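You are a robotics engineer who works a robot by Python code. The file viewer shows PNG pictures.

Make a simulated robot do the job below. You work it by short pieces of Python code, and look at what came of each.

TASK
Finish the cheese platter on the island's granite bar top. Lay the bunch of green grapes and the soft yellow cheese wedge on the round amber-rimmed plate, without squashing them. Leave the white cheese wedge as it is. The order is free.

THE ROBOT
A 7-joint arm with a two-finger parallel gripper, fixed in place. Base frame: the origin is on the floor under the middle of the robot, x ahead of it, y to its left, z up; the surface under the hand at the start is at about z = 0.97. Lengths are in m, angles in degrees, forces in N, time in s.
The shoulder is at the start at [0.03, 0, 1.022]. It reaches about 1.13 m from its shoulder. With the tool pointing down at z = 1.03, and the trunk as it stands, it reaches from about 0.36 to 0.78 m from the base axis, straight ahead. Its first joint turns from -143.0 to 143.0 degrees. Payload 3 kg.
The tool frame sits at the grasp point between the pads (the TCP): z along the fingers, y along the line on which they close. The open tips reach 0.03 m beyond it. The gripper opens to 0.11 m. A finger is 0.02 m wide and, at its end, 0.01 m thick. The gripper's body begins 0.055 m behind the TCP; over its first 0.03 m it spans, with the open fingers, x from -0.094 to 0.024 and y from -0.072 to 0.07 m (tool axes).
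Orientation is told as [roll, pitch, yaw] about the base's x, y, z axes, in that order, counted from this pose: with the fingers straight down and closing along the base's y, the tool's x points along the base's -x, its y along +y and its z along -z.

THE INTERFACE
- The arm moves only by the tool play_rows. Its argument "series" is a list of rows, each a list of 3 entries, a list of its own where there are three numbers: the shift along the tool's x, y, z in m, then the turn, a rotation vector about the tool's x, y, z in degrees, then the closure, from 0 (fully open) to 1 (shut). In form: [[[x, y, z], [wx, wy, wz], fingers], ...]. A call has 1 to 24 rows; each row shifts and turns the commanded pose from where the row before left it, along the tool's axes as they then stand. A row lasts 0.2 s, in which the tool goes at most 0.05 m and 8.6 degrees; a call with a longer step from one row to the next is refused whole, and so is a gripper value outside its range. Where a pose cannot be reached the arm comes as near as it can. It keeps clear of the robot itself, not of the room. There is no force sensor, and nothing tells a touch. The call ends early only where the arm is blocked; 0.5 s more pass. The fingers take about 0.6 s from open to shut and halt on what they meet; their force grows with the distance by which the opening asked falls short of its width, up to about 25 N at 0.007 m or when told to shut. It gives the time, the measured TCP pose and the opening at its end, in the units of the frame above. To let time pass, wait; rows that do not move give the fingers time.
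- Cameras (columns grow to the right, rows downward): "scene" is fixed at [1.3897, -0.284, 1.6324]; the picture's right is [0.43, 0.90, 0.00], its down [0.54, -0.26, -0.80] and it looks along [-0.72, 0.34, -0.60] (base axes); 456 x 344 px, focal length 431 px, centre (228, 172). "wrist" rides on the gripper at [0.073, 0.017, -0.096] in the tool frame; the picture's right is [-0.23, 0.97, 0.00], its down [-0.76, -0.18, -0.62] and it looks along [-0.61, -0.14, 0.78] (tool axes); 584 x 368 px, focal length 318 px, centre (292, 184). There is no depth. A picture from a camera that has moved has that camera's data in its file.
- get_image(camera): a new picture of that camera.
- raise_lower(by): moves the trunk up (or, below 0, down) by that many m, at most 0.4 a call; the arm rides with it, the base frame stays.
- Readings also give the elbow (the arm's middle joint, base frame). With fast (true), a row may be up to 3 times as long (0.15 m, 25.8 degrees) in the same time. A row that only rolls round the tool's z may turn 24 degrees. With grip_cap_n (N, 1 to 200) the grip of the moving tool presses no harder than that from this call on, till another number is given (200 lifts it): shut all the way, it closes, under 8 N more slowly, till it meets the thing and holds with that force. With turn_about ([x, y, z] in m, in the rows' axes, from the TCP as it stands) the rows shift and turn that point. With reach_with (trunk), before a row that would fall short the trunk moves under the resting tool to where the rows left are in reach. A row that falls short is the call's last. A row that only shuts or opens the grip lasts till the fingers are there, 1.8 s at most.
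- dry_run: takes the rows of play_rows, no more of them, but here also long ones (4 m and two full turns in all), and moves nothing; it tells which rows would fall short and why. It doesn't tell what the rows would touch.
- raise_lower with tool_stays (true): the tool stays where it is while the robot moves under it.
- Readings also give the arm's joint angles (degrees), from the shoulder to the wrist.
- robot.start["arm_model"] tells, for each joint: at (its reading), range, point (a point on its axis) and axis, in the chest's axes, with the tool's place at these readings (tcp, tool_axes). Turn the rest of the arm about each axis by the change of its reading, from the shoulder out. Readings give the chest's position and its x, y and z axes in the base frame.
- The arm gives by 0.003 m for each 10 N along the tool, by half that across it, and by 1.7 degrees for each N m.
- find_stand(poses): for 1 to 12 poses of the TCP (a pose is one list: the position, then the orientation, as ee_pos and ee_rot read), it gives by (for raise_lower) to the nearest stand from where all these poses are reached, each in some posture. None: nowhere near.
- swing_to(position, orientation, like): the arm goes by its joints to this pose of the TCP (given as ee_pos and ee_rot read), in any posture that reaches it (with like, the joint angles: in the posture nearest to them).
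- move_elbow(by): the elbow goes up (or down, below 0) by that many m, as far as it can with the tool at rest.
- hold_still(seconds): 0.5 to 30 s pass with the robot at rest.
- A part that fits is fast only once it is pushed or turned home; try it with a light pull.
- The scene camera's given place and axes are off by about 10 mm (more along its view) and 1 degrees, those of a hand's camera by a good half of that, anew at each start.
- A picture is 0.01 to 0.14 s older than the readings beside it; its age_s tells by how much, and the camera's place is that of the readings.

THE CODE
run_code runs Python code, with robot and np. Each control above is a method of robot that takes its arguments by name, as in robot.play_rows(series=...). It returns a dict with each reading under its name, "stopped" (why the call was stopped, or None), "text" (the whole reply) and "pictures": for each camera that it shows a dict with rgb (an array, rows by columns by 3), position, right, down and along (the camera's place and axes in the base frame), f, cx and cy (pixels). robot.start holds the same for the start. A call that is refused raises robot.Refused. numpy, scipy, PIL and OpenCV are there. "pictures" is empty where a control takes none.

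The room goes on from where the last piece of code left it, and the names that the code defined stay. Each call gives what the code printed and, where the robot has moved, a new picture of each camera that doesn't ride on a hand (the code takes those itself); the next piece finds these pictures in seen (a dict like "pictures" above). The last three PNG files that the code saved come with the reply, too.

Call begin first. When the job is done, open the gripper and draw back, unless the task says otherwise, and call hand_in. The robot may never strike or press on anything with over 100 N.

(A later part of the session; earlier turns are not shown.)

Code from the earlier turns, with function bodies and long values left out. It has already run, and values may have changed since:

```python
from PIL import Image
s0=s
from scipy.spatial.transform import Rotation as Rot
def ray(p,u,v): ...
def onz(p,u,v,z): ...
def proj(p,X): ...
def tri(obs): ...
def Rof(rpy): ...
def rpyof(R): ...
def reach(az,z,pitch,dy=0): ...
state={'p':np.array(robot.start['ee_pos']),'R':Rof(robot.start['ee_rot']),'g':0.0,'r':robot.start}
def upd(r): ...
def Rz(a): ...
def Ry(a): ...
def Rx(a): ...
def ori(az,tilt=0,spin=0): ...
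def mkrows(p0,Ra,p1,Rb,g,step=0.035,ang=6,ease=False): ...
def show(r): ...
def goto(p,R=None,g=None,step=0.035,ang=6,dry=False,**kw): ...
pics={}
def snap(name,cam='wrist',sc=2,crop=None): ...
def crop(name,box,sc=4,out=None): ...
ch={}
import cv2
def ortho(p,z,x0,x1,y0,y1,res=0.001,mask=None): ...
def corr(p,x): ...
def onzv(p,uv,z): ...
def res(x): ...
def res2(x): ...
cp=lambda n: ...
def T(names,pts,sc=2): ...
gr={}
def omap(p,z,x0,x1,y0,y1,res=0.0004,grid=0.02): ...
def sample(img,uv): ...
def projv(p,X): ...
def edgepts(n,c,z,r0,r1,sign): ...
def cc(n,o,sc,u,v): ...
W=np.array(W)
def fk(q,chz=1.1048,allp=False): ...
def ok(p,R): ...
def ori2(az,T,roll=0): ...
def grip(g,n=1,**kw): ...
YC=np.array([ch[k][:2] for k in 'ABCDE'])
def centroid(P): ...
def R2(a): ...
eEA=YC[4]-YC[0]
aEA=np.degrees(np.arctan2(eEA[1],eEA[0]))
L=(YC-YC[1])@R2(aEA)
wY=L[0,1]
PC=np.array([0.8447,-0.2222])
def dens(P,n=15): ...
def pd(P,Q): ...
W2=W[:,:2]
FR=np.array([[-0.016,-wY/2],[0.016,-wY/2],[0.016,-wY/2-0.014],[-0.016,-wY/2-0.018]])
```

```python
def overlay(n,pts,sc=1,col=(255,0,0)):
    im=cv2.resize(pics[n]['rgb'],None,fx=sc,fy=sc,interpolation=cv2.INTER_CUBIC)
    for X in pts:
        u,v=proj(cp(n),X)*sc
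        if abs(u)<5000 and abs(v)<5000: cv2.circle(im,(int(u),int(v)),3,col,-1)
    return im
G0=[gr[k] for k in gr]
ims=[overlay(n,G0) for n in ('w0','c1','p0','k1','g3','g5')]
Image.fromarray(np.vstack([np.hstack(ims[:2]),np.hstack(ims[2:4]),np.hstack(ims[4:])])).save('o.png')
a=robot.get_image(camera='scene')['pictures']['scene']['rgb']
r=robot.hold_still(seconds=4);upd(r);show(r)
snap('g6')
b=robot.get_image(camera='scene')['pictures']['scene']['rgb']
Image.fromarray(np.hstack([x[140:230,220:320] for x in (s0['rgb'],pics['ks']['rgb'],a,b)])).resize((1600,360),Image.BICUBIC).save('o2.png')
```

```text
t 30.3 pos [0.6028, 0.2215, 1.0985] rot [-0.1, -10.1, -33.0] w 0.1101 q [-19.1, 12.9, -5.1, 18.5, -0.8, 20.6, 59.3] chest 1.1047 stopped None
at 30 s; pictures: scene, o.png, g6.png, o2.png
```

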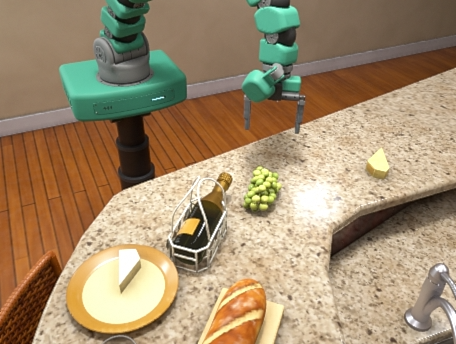

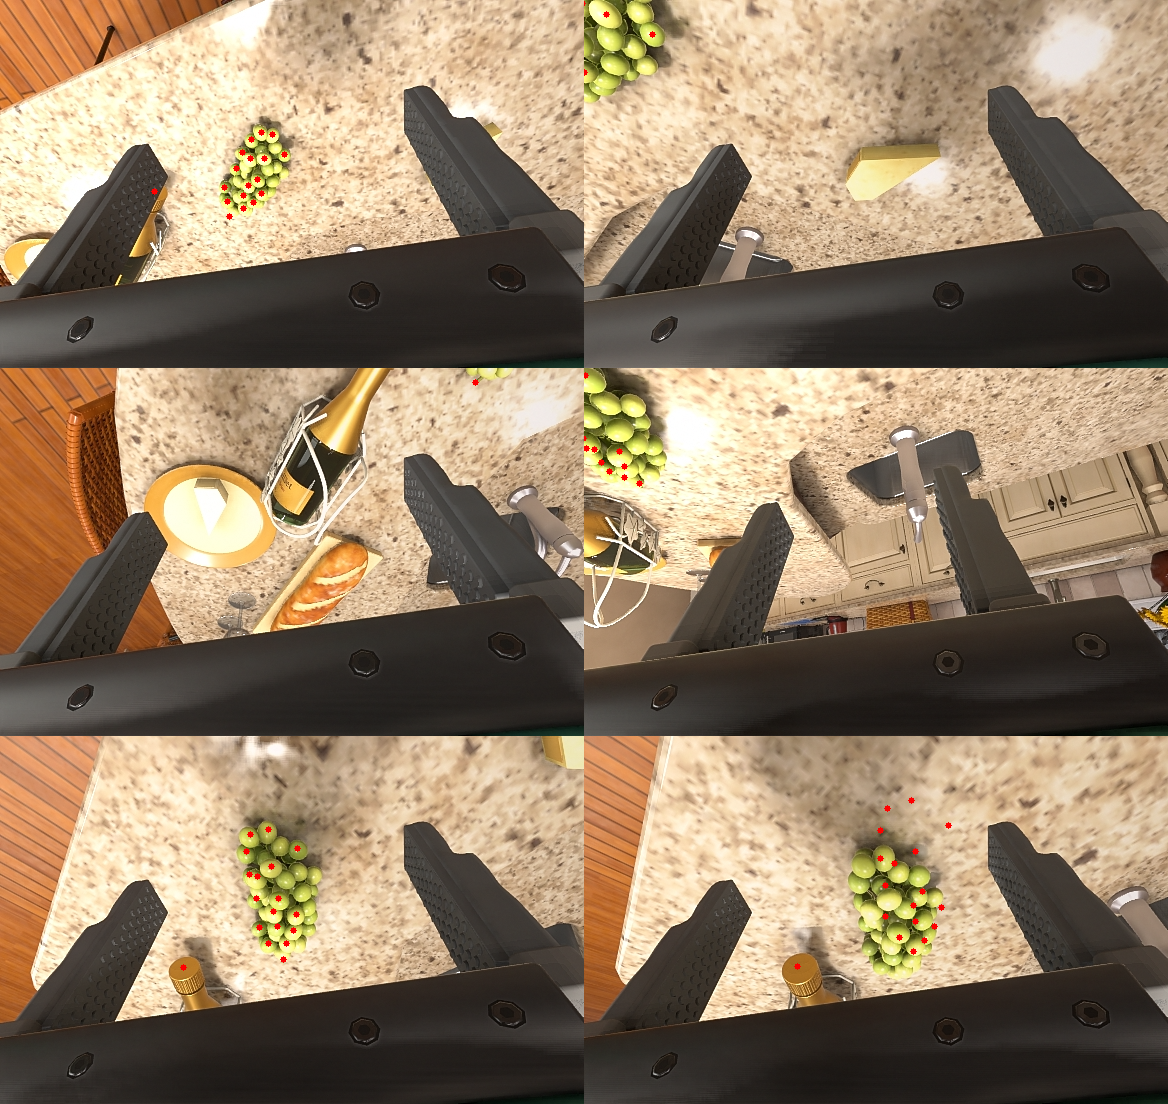

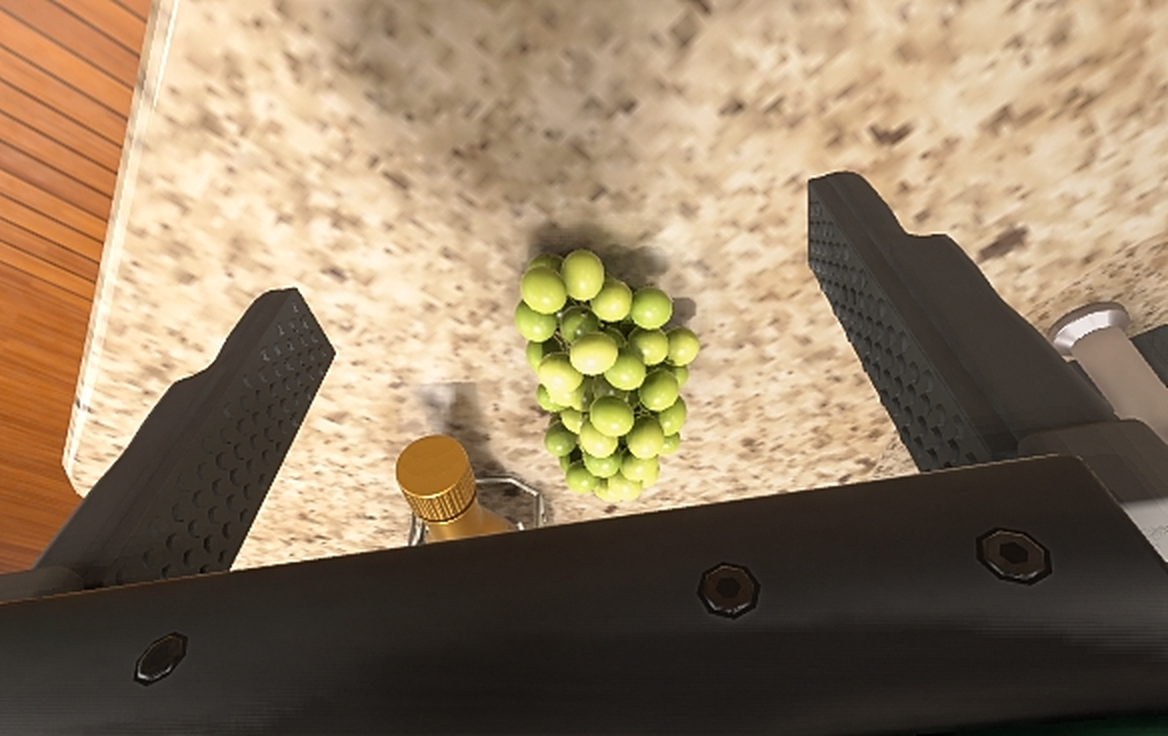

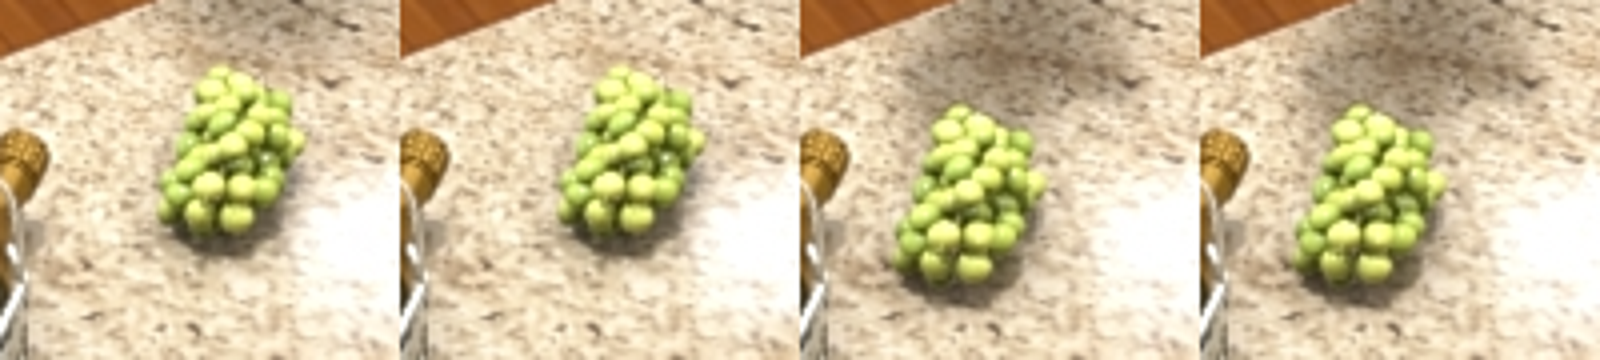

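```python
goto([0.69,0.17,1.17],ori(-33,0))
snap('g7')
goto([0.70,0.24,1.14],ori(-33,0))
snap('g8')
goto([0.64,0.13,1.17],ori(10,0))
snap('g9')
```

```text
t 31.7 pos [0.6896, 0.1693, 1.1715] rot [0.2, 0.1, -33.1] w 0.1101 q [-15.9, 18.2, 1.0, 6.6, -1.0, 32.9, 47.2] chest 1.1047 stopped None
t 32.8 pos [0.6986, 0.2395, 1.141] rot [0.2, 0.0, -33.1] w 0.1101 q [-18.9, 21.0, -0.5, 3.8, 0.5, 33.9, 53.0] chest 1.1047 stopped None
t 34.8 pos [0.638, 0.1288, 1.1709] rot [-0.1, -0.3, 10.2] w 0.1101 q [-12.5, 13.9, 0.4, 13.3, -0.7, 28.3, 1.9] chest 1.1047 stopped None
at 35 s; pictures: scene, g7.png, g8.png, g9.png
```

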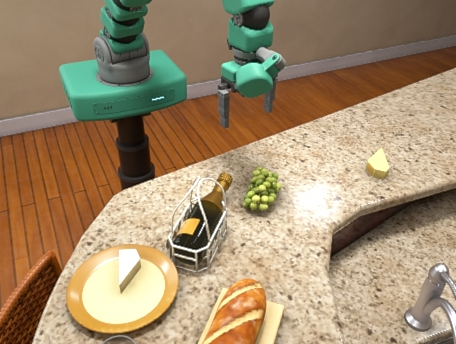

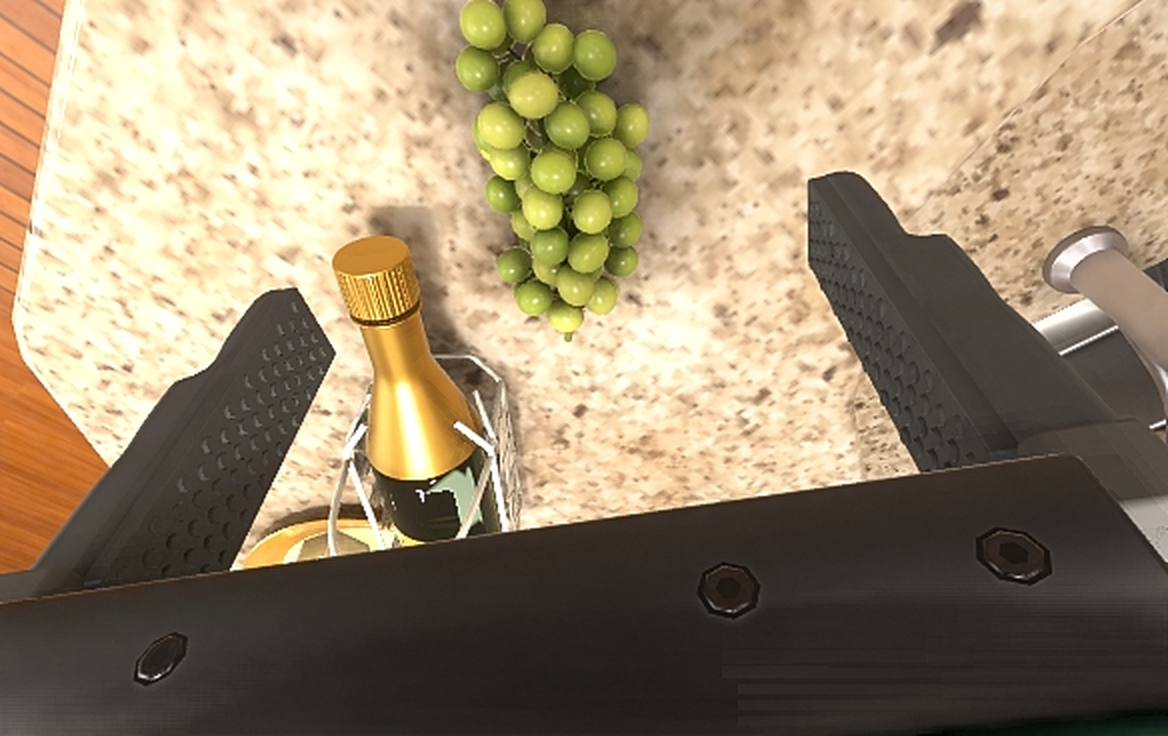

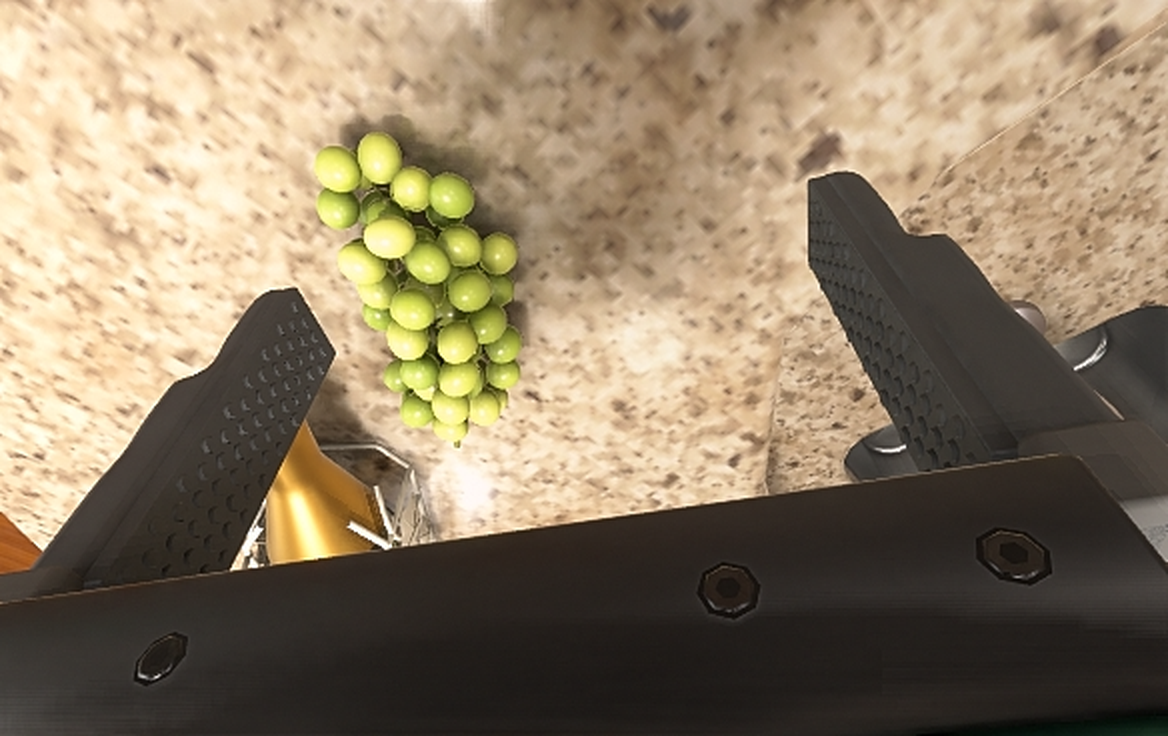

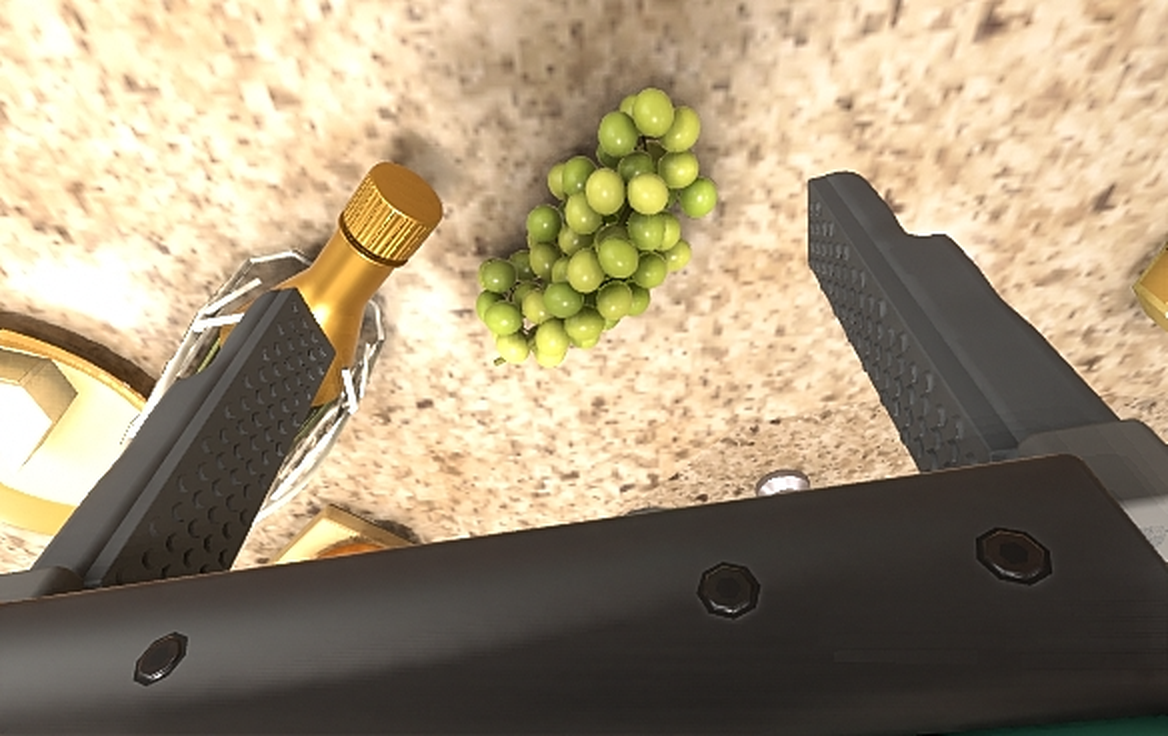

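```python
N=['g6','g7','g8','g9'];gn={}
for k,pts in dict(tip=[(543,290),(482,22),(337,169),(652,112)],g8=[(652,307),(595,55),(451,195),(698,196)],g2=[(593,352),(533,96),(389,238),(647,193)],g1=[(560,377),(500,125),(361,264),(605,191)],g3=[(611,416),(553,172),(412,309),(617,256)],g6=[(581,477),(533,297),(417,409),(502,318)],g14=[(535,320),(476,69),(337,208),(617,133)]).items():
    gn[k],e=T(N,pts);print(k,gn[k],gn[k]-gr[k],e)
sh=np.mean([gn[k]-gr[k] for k in gn],0);print(sh);sh[2]=0
def gmask(p):
    h=cv2.cvtColor(p['rgb'],cv2.COLOR_RGB2HSV)
    m=((h[...,0]>=27)&(h[...,0]<55)&(h[...,1]>70)).astype(np.uint8)*255
    m=cv2.morphologyEx(m,cv2.MORPH_CLOSE,np.ones((5,5),np.uint8))
    cs,_=cv2.findContours(m,cv2.RETR_EXTERNAL,cv2.CHAIN_APPROX_NONE);c=max(cs,key=cv2.contourArea)
    m=np.zeros_like(m);cv2.fillPoly(m,[c],255);return cv2.dilate(m,np.ones((2,2),np.uint8))
AZG=-33;GC=np.array([0.687,0.19,0])+sh
fs=np.arange(-0.1,0.1,0.002);ls=np.arange(-0.06,0.06,0.002);zs=np.arange(0.970,1.05,0.002)
Fg,Lg,Zg=np.meshgrid(fs,ls,zs,indexing='ij');V=np.stack([Fg,Lg,Zg],-1).reshape(-1,3)@Rz(AZG).T+GC
keep=np.ones(len(V),bool)
for n,d in [(n,0*sh) for n in N]+[(n,sh) for n in ('w0','g1','g2','g3','k1')]:
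    m=gmask(pics[n]);uv=projv(cp(n),V-d).astype(int)
    ins=(uv[:,0]>=0)&(uv[:,0]<584)&(uv[:,1]>=0)&(uv[:,1]<368)
    k=np.ones(len(V),bool);k[ins]=m[uv[ins,1],uv[ins,0]]>0;keep&=k
K=keep.reshape(Fg.shape)
import matplotlib;matplotlib.use('Agg');import matplotlib.pyplot as plt
fig,ax=plt.subplots(3,1,figsize=(9,11))
top=np.where(K,Zg,np.nan)
import warnings;warnings.simplefilter('ignore')
for a,d,ex,t in ((ax[0],np.nanmax(top,2).T,[fs[0],fs[-1],ls[0],ls[-1]],'top z'),(ax[1],np.nanmax(np.where(K,Lg,np.nan),1).T,[fs[0],fs[-1],zs[0],zs[-1]],'left l'),(ax[2],-np.nanmin(np.where(K,Lg,np.nan),1).T,[fs[0],fs[-1],zs[0],zs[-1]],'right -l')):
    h=a.imshow(d,origin='lower',extent=ex,cmap='turbo');plt.colorbar(h,ax=a);a.set_title(t);a.grid()
plt.tight_layout();plt.savefig('carve.png',dpi=90)
print(GC,[x[K].mean() for x in (Fg,Lg,Zg)],K.sum()*8e-3,'cm3')
```

```text
tip [0.6528 0.1637 0.9982] [ 0.0203 -0.0553  0.0054] [array([-1. , -1.5]), array([0.5, 1.2]), array([-0.7,  0.9]), array([1.3, 0.5])]
g8 [0.6905 0.1848 0.9974] [ 0.0204 -0.0539  0.0029] [array([-1.3, -1.5]), array([0. , 0.5]), array([-0.2,  1.2]), array([1.2, 0.8])]
g2 [0.6815 0.1608 1.0108] [ 0.0204 -0.0546  0.0036] [array([-0.8, -0.9]), array([0.4, 0.3]), array([-0.4,  0.7]), array([0.7, 0.5])]
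g1 [0.6794 0.1439 1.0128] [ 0.0193 -0.054   0.0081] [array([-0.9, -2.1]), array([0.3, 1. ]), array([-1.2,  1.2]), array([1.4, 1. ])]
g3 [0.7037 0.1478 1.0231] [ 0.0204 -0.0535  0.0037] [array([-0.8, -1.4]), array([0.1, 0.5]), array([-0.5,  1.1]), array([1. , 0.6])]
g6 [0.7406 0.0929 1.012 ] [ 0.0204 -0.0529  0.0034] [array([-0.4, -1.5]), array([0.3, 0.7]), array([-0.8,  1.5]), array([ 1.1, -0.1])]
g14 [0.6611 0.1494 0.9979] [ 0.0203 -0.0547  0.006 ] [array([-1.2, -1.5]), array([0.5, 0.7]), array([-0.7,  0.9]), array([1. , 0.9])]
[ 0.0202 -0.0541  0.0047]
Traceback (most recent call last):
  File "code21", line 21, in <module>
    import matplotlib;matplotlib.use('Agg');import matplotlib.pyplot as plt
    ^^^^^^^^^^^^^^^^^
ModuleNotFoundError: No module named 'matplotlib'
at 35 s; pictures: none, as the robot has not moved
```

```python
import warnings;warnings.simplefilter('ignore')
def heat(d,xs,ys,lo,hi,t,sc=9):
    v=np.clip((np.nan_to_num(d,nan=lo)-lo)/(hi-lo),0,1);im=cv2.applyColorMap((v*255).astype(np.uint8),cv2.COLORMAP_TURBO)[...,::-1].copy();im[np.isnan(d)]=255
    im=cv2.resize(im[::-1],None,fx=sc,fy=sc,interpolation=cv2.INTER_NEAREST)
    for i in range(0,len(xs),5): cv2.line(im,(i*sc+sc//2,0),(i*sc+sc//2,im.shape[0]),(150,150,150),1);cv2.putText(im,'%.2f'%xs[i],(i*sc,10),0,0.35,(0,0,0),1)
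    for j in range(0,len(ys),5): r=im.shape[0]-j*sc-sc//2;cv2.line(im,(0,r),(im.shape[1],r),(150,150,150),1);cv2.putText(im,'%.2f'%ys[j],(0,r),0,0.35,(0,0,0),1)
    cv2.putText(im,t+' %.3f..%.3f'%(lo,hi),(60,30),0,0.5,(0,0,0),1);return im
top=np.nanmax(np.where(K,Zg,np.nan),2);lm=np.nanmax(np.where(K,Lg,np.nan),1);rm=-np.nanmin(np.where(K,Lg,np.nan),1)
Image.fromarray(np.vstack([heat(top.T,fs,ls,0.97,1.05,'top'),heat(lm.T,fs,zs,0.01,0.045,'left'),heat(rm.T,fs,zs,0.01,0.045,'right')])).save('carve.png')
print(GC,[x[K].mean() for x in (Fg,Lg,Zg)],K.sum()*8e-3,'cm3')
```

```text
[0.7072 0.1359 0.    ] [np.float64(0.008528188454696129), np.float64(0.004864650430444), np.float64(0.9983113919391449)] 391.224 cm3
at 35 s; pictures: carve.png
```

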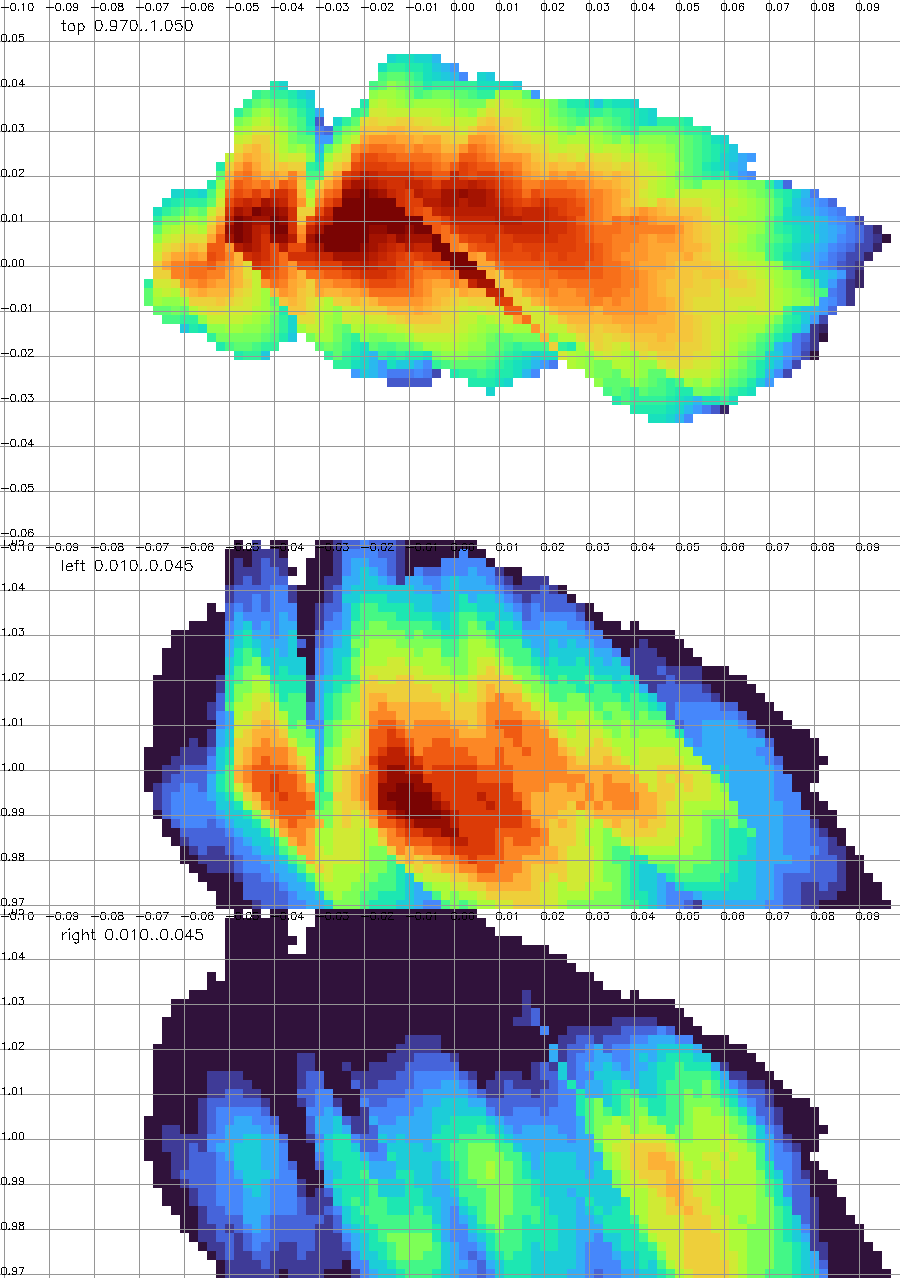

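```python
GO=np.array([(-0.068,-0.005),(-0.066,0.013),(-0.052,0.018),(-0.048,0.036),(-0.036,0.040),(-0.018,0.044),(-0.006,0.046),(0.015,0.039),(0.04,0.036),(0.058,0.029),(0.066,0.018),(0.075,0.008),(0.078,-0.006),(0.07,-0.02),(0.058,-0.031),(0.045,-0.034),(0.03,-0.026),(0.007,-0.027),(-0.015,-0.025),(-0.03,-0.018),(-0.046,-0.02)])
GOw=GO@R2(AZG).T+GC[:2]
gcen=centroid(GOw)[0];print('grape centroid',gcen)
AG=-41;GL=(GOw-gcen)@R2(AG);print(GL.min(0),GL.max(0))
FL=np.array([[-0.012,0.034],[0.014,0.034],[0.014,0.05],[-0.012,0.05]])
def sd(P,Q):  # clearance of convex polygons (SAT lower bound)
    best=-1
    for A,B in ((P,Q),(Q,P)):
        e=np.roll(A,-1,0)-A;n=np.stack([e[:,1],-e[:,0]],1);n/=np.linalg.norm(n,axis=1)[:,None]
        a=A@n.T;b=B@n.T;best=max(best,np.maximum(b.min(0)-a.max(0),a.min(0)-b.max(0)).max())
    return best
GH=cv2.convexHull(GL.astype(np.float32))[:,0].astype(float)
lay={}
for azy,gy in ((-15,(0.876,-0.217)),(-10,(0.879,-0.210)),(-5,(0.878,-0.203)),(0,(0.876,-0.195))):
    Y=L@R2(azy).T+gy;best=None
    for azg in range(-25,16,5):
        for x in np.arange(0.81,0.87,0.003):
            for y in np.arange(-0.29,-0.255,0.002):
                g=np.array([x,y]);P=GH@R2(azg).T+g;r=np.linalg.norm(P-PC,axis=1).max()
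                if best is not None and r>best[0]: continue
                Fl=FL@R2(azg).T+g
                if min(sd(P,W2),sd(P,Y))>0.004 and min(sd(Fl,W2),sd(Fl,Y))>0.002: best=(r,azg,g,np.linalg.norm(g-PC))
    print(azy,gy,best);lay[azy]=(Y,GH@R2(best[1]).T+best[2],FL@R2(best[1]).T+best[2],FR@R2(azy).T+gy)
def drawlay(polys):
    im=omap(cp('p1'),0.975,0.72,0.97,-0.36,-0.10,0.0005,0.05)
    for P,c in zip([W2]+list(polys),[(0,0,0),(200,160,0),(0,160,0),(255,0,0),(255,0,255)]):
        cv2.polylines(im,[np.stack([(-0.10-P[:,1])/0.0005,(0.97-P[:,0])/0.0005],1).astype(int)],True,c,2)
    return im
ims=[drawlay(lay[k]) for k in lay]
Image.fromarray(np.vstack([np.hstack(ims[:2]),np.hstack(ims[2:])])).save('lay.png')
```

```text
grape centroid [0.7159 0.1371]
[-0.073 -0.034] [0.0723 0.0381]
-15 (0.876, -0.217) (np.float64(0.10575789077979555), -10, array([ 0.837, -0.28 ]), np.float64(0.058310633678600975))
-10 (0.879, -0.21) (np.float64(0.10575789077979555), -10, array([ 0.837, -0.28 ]), np.float64(0.058310633678600975))
-5 (0.878, -0.203) (np.float64(0.10575789077979555), -10, array([ 0.837, -0.28 ]), np.float64(0.058310633678600975))
0 (0.876, -0.195) (np.float64(0.10575789077979555), -10, array([ 0.837, -0.28 ]), np.float64(0.058310633678600975))
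at 35 s; pictures: lay.png
```

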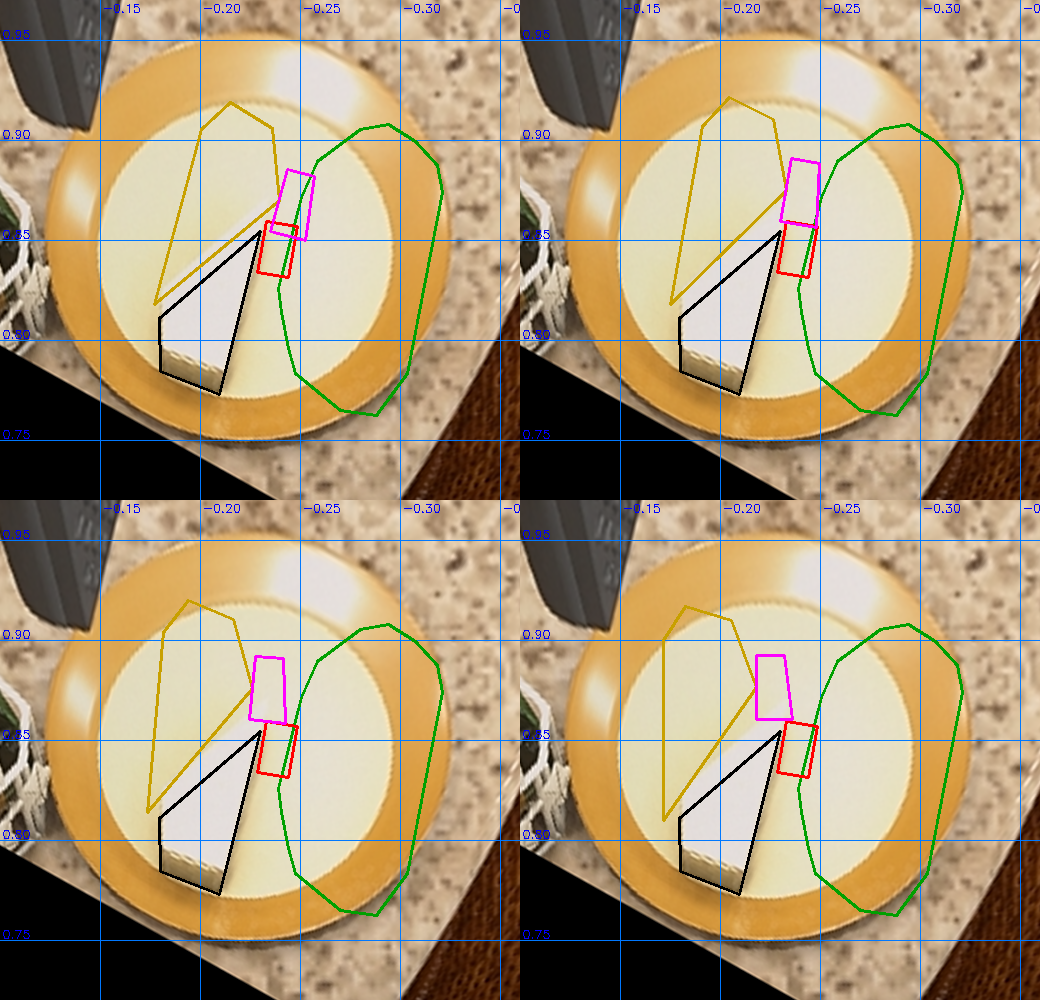

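```python
ZT=0.969
def cheese_grasp(az,Tt,roll=0,ztip=0.9805):
    P=(YC-YC[1])@R2(az)
    lEA=np.interp(-0.005,[P[0,0],P[4,0]],[P[0,1],P[4,1]])
    c=YC[1]+R2(az)@[0.007,lEA/2]
    R=ori2(az,Tt,roll);return np.r_[c,ztip]-0.03*R[:,2],R,lEA
for az in (-15,-20,-25):
    for roll in (0,2):
        print(az,roll,[(Tt,ok(*cheese_grasp(az,Tt,roll)[:2]),ok(cheese_grasp(az,Tt,roll)[0]+[-0.01,0,0.04],cheese_grasp(az,Tt,roll)[1])) for Tt in (30,33,35,37,40)])
print(cheese_grasp(-20,35))
```

```text
-15 0 [(30, 0.0, 0.0), (33, 0.0, 0.0), (35, 0.0, 0.0), (37, 0.0, 0.0), (40, 0.0, 0.0)]
-15 2 [(30, 0.0, 0.0), (33, 0.0, 0.0), (35, 0.0, 0.0), (37, 0.0, 0.0), (40, 0.0, 0.0)]
-20 0 [(30, 0.0, 0.0), (33, 0.0, 0.0), (35, 0.0, 0.0), (37, 0.0, 0.0), (40, 0.0, 0.0)]
-20 2 [(30, 0.0, 0.0), (33, 0.0, 0.0), (35, 0.0, 0.0), (37, 0.0, 0.0), (40, 0.0, 0.0)]
-25 0 [(30, None, None), (33, None, None), (35, None, 0.0), (37, 0.0, 0.0), (40, 0.0, 0.0)]
-25 2 [(30, None, 0.0), (33, 0.0, 0.0), (35, 0.0, 0.0), (37, 0.0, 0.0), (40, 0.0, 0.0)]
(array([0.729 , 0.4574, 1.0051]), array([[-0.7698,  0.342 ,  0.539 ],
       [ 0.2802,  0.9397, -0.1962],
       [-0.5736,  0.    , -0.8192]]), np.float64(0.048541042125716104))
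at 35 s; pictures: scene
```

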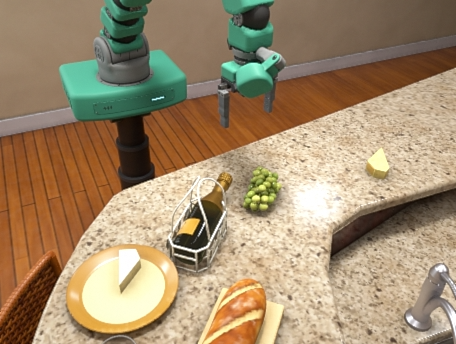

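```python
def fine(p,R=None,n=3,tol=0.0012,**kw):
    p=np.array(p,float);R=state['R'] if R is None else R
    for i in range(n):
        e=np.linalg.norm(state['p']-p);ea=np.degrees(Rot.from_matrix(state['R'].T@R).magnitude())
        if e<tol and ea<0.5: break
        r=robot.play_rows(series=mkrows(state['p'],state['R'],p,R,state['g'],0.01,2)+[[[0,0,0],[0,0,0],float(state['g'])]],**kw);upd(r)
        if r['stopped']: print(r['text']);break
    print('fine err',state['p']-p,np.degrees(Rot.from_matrix(state['R'].T@R).magnitude()))
pg,Rg,_=cheese_grasp(-22,35)
goto([0.64,0.35,1.17],ori(-15,20))
goto(pg-0.10*Rg[:,2],Rg,g=0.3)
fine(pg-0.10*Rg[:,2],Rg)
snap('y0')
Image.fromarray(overlay('y0',list(ch.values()),2)).save('y0.png')
```

```text
t 36.8 pos [0.6416, 0.3498, 1.1686] rot [-0.5, -19.3, -14.8] w 0.1101 q [-17.2, 16.0, -12.7, 10.1, 1.0, 25.8, 53.1] chest 1.1047 stopped None
t 38.3 pos [0.6777, 0.4793, 1.0902] rot [0.4, -35.2, -22.6] w 0.077 q [-28.5, 26.1, -12.9, 0.2, -29.1, 30.0, 74.1] chest 1.103 stopped None
ERR 0.0034158752882766925 0.5329125933637112 time: 38.3
ee_pos: [0.6777, 0.4793, 1.0902]
ee_rot: [0.4, -35.2, -22.6]
grip_width: 0.077
joint angles: [-28.5, 26.1, -12.9, 0.2, -29.1, 30.0, 74.1]
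elbow: [0.387, 0.3567, 1.2921]
joints allow a turn about the tool's z of: [120.0, -240.0]
trunk travel left (down, up): [-0.4, 0.09]
chest position: [0.0007, -0.0004, 1.103]
chest axes: [[1.0, 0.0, -0.0006], [0.0, 1.0, 0.0001], [0.0006, -0.0001, 1.0]]
fine err [-0.0013 -0.0008 -0.0007] 0.44484186932412345
at 40 s; pictures: scene, y0.png
```

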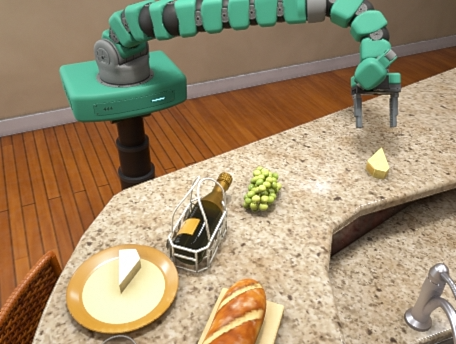

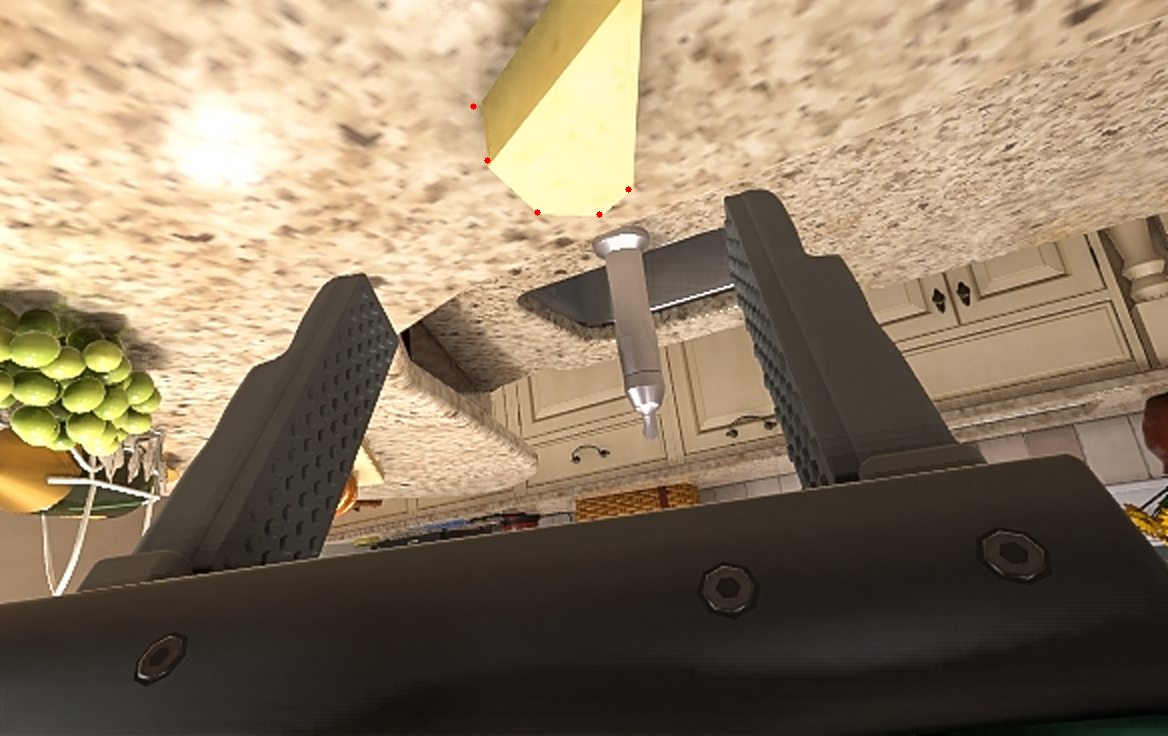

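```python
goto(pg-0.035*Rg[:,2],Rg,step=0.012)
fine(pg-0.035*Rg[:,2],Rg)
snap('y1')
Image.fromarray(overlay('y1',list(ch.values()),2)).save('y1.png')
snap('ys','scene',6,(310,60,440,200))
```

```text
t 41.9 pos [0.7131, 0.4671, 1.0332] rot [-0.2, -35.0, -22.1] w 0.077 q [-29.5, 29.1, -10.7, -1.7, -32.4, 29.4, 70.8] chest 1.103 stopped None
ERR 0.003029214318539118 0.2700797116420671 time: 41.9
ee_pos: [0.7131, 0.4671, 1.0332]
ee_rot: [-0.2, -35.0, -22.1]
grip_width: 0.077
joint angles: [-29.5, 29.1, -10.7, -1.7, -32.4, 29.4, 70.8]
elbow: [0.4105, 0.3512, 1.2391]
joints allow a turn about the tool's z of: [110.0, -240.0]
trunk travel left (down, up): [-0.4, 0.09]
chest position: [0.0006, -0.0001, 1.103]
chest axes: [[1.0, 0.0, -0.0007], [0.0, 1.0, -0.0002], [0.0007, 0.0002, 1.0]]
fine err [-0.0005  0.0014 -0.0007] 0.2000000000000029
at 44 s; pictures: scene, y1.png, ys.png
```

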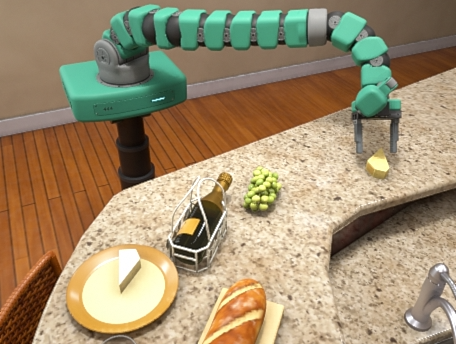

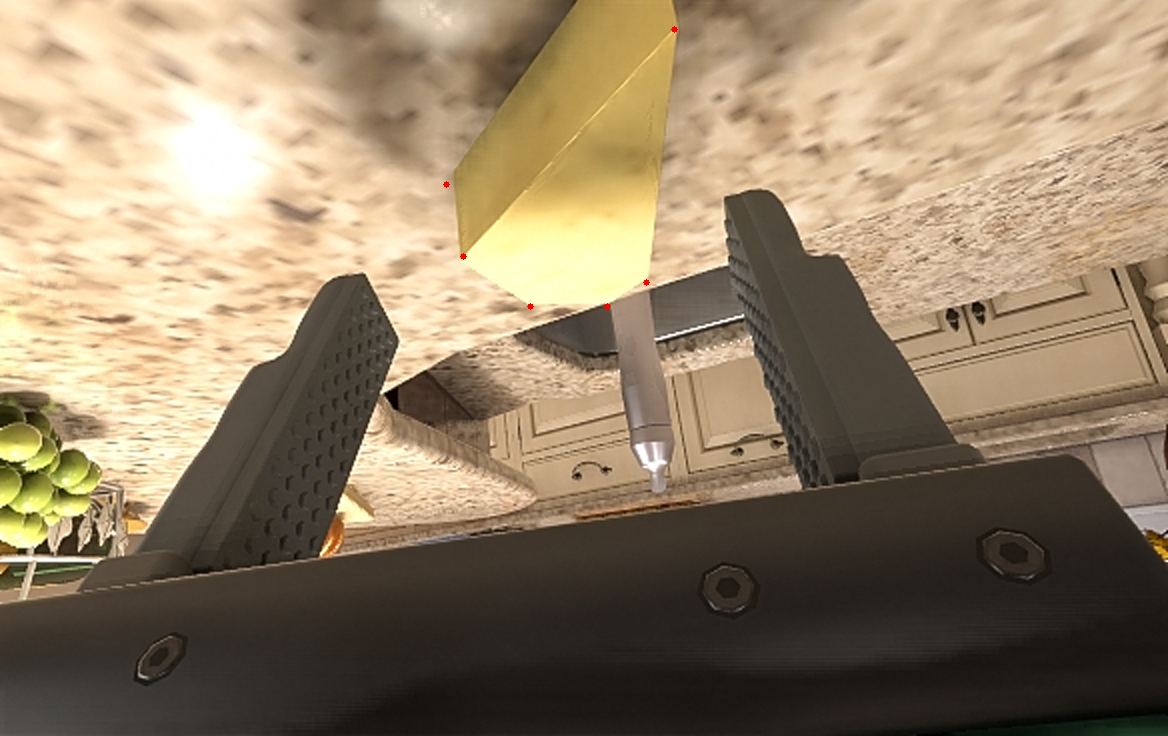

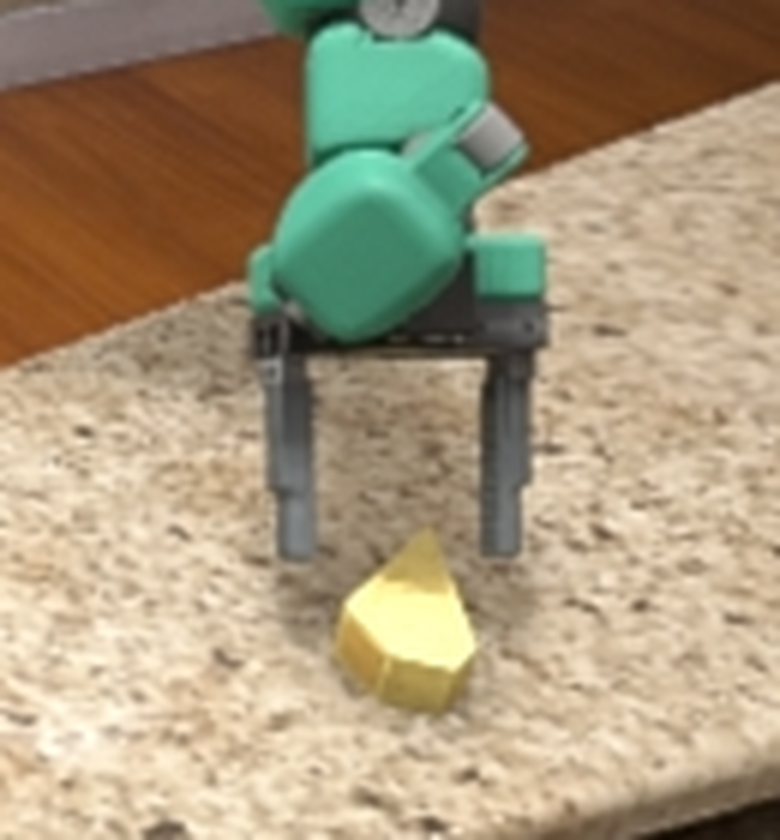

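```python
goto(pg+[0,0,0.001],Rg,step=0.007)
fine(pg,Rg)
snap('y2')
Image.fromarray(overlay('y2',list(ch.values()),2)).save('y2.png')
snap('ys','scene',6,(310,60,440,200))
```

```text
t 45.8 pos [0.73, 0.4562, 1.0072] rot [-0.1, -34.8, -21.6] w 0.077 q [-30.7, 30.7, -8.9, -3.1, -33.2, 29.1, 67.7] chest 1.103 stopped None
fine err [-0.0005 -0.     -0.0002] 0.3000000000000018
at 48 s; pictures: scene, y2.png, ys.png
```

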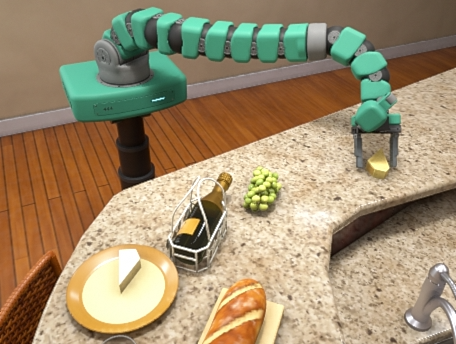

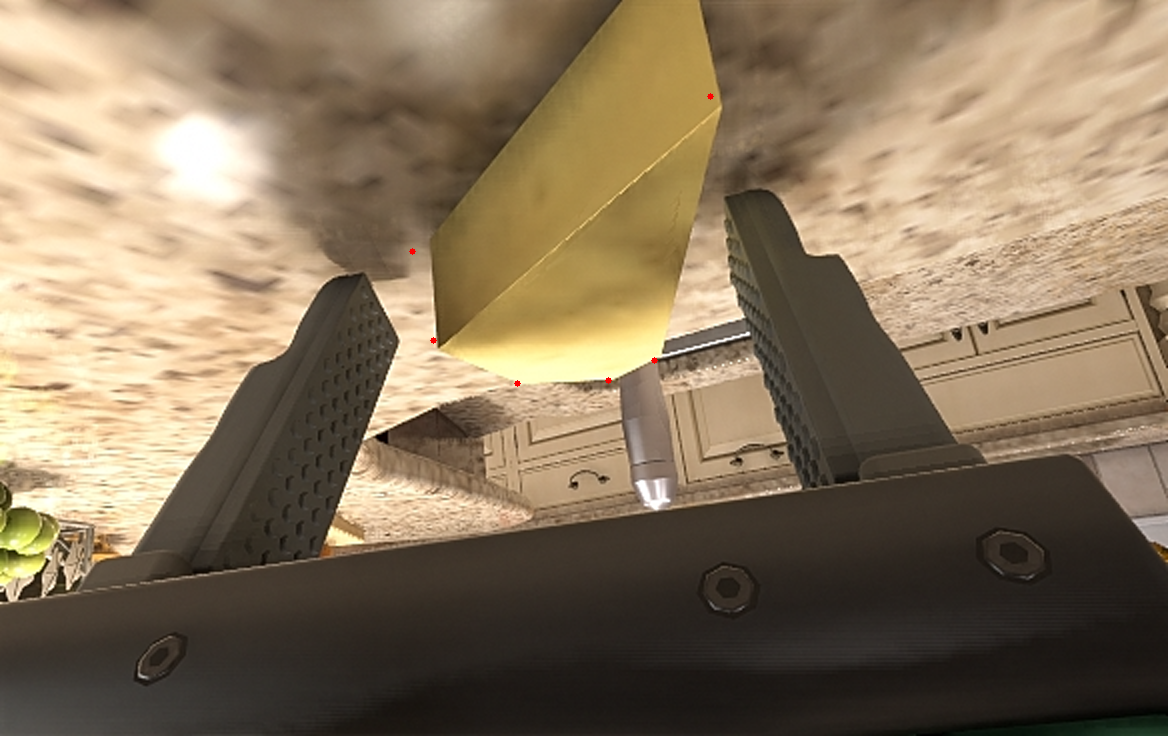

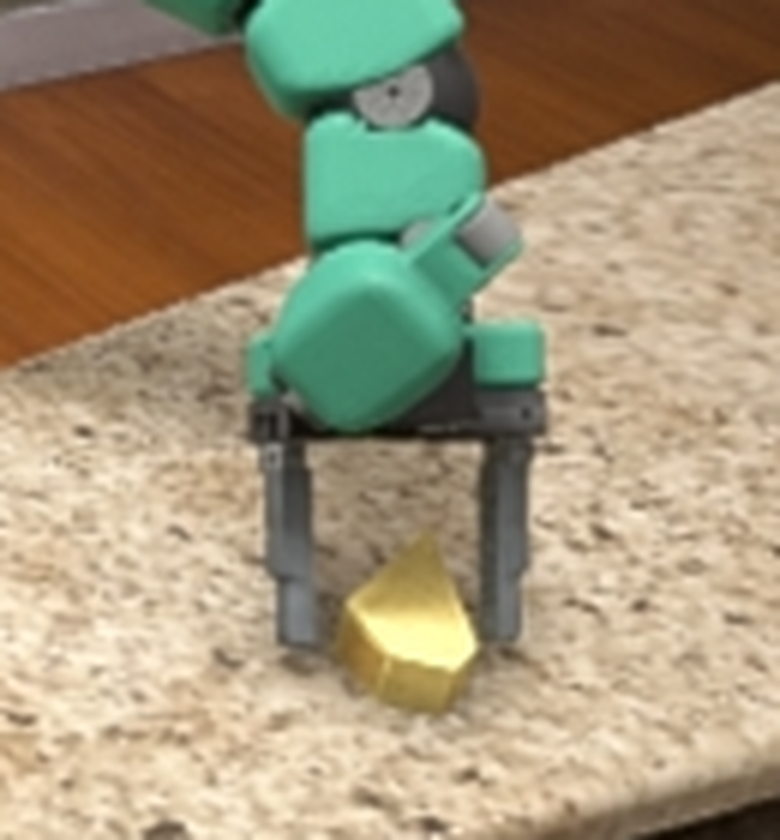

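```python
r=robot.play_rows(series=[[[0,0.0015,0],[0,0,0],0.3]]);upd(r)
grip(0.45,grip_cap_n=3)
grip(1.0,grip_cap_n=3)
r=robot.hold_still(seconds=0.8);upd(r);show(r)
snap('y3')
snap('ys','scene',6,(310,60,440,200))
```

```text
t 50.7 pos [0.7299, 0.4577, 1.0062] rot [-0.2, -35.0, -21.8] w 0.0593 q [-30.6, 31.0, -9.1, -3.4, -33.9, 29.3, 67.9] chest 1.103 stopped None
t 52.3 pos [0.7295, 0.4595, 1.0058] rot [-0.4, -35.0, -21.7] w 0.0476 q [-31.3, 31.2, -8.7, -3.7, -33.8, 29.5, 67.3] chest 1.103 stopped None
t 53.1 pos [0.7295, 0.4594, 1.0058] rot [-0.4, -35.0, -21.7] w 0.0479 q [-31.4, 31.2, -8.7, -3.7, -33.8, 29.5, 67.3] chest 1.103 stopped None
at 53 s; pictures: scene, y3.png, ys.png
```

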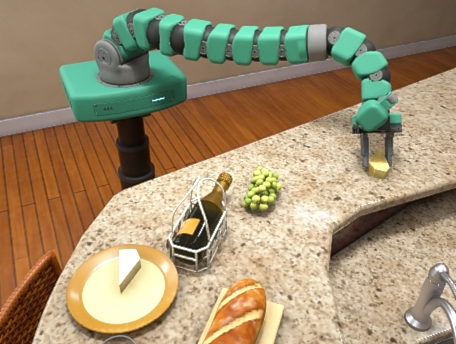

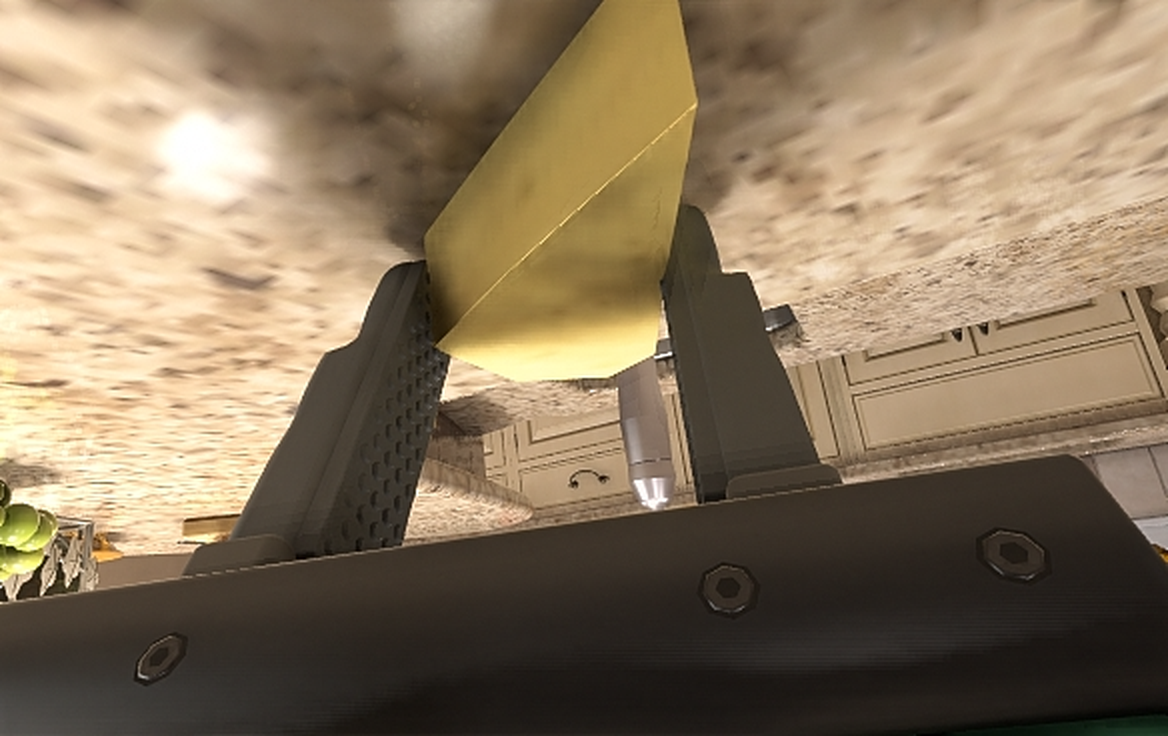

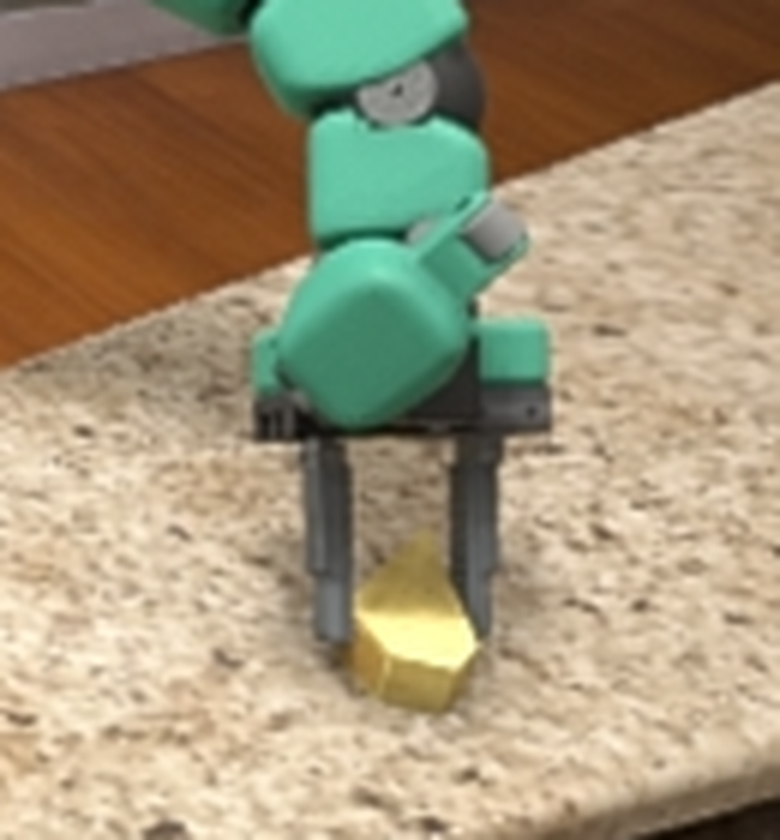

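```python
p_gr=state['p'].copy();R_gr=state['R'].copy()
goto(p_gr+[-0.004,-0.002,0.025],R_gr,step=0.005)
snap('y4')
r=robot.hold_still(seconds=1.5);upd(r);show(r)
snap('y5')
snap('ys','scene',6,(310,60,440,200))
```

```text
t 54.8 pos [0.7262, 0.4572, 1.0288] rot [-0.3, -35.0, -21.7] w 0.0475 q [-29.5, 30.0, -9.9, -2.9, -32.9, 29.8, 67.7] chest 1.103 stopped None
t 56.3 pos [0.7262, 0.4575, 1.0292] rot [-0.4, -35.0, -21.7] w 0.0475 q [-29.7, 30.0, -9.7, -3.0, -33.0, 29.8, 67.6] chest 1.103 stopped None
at 56 s; pictures: scene, y4.png, y5.png, ys.png
```

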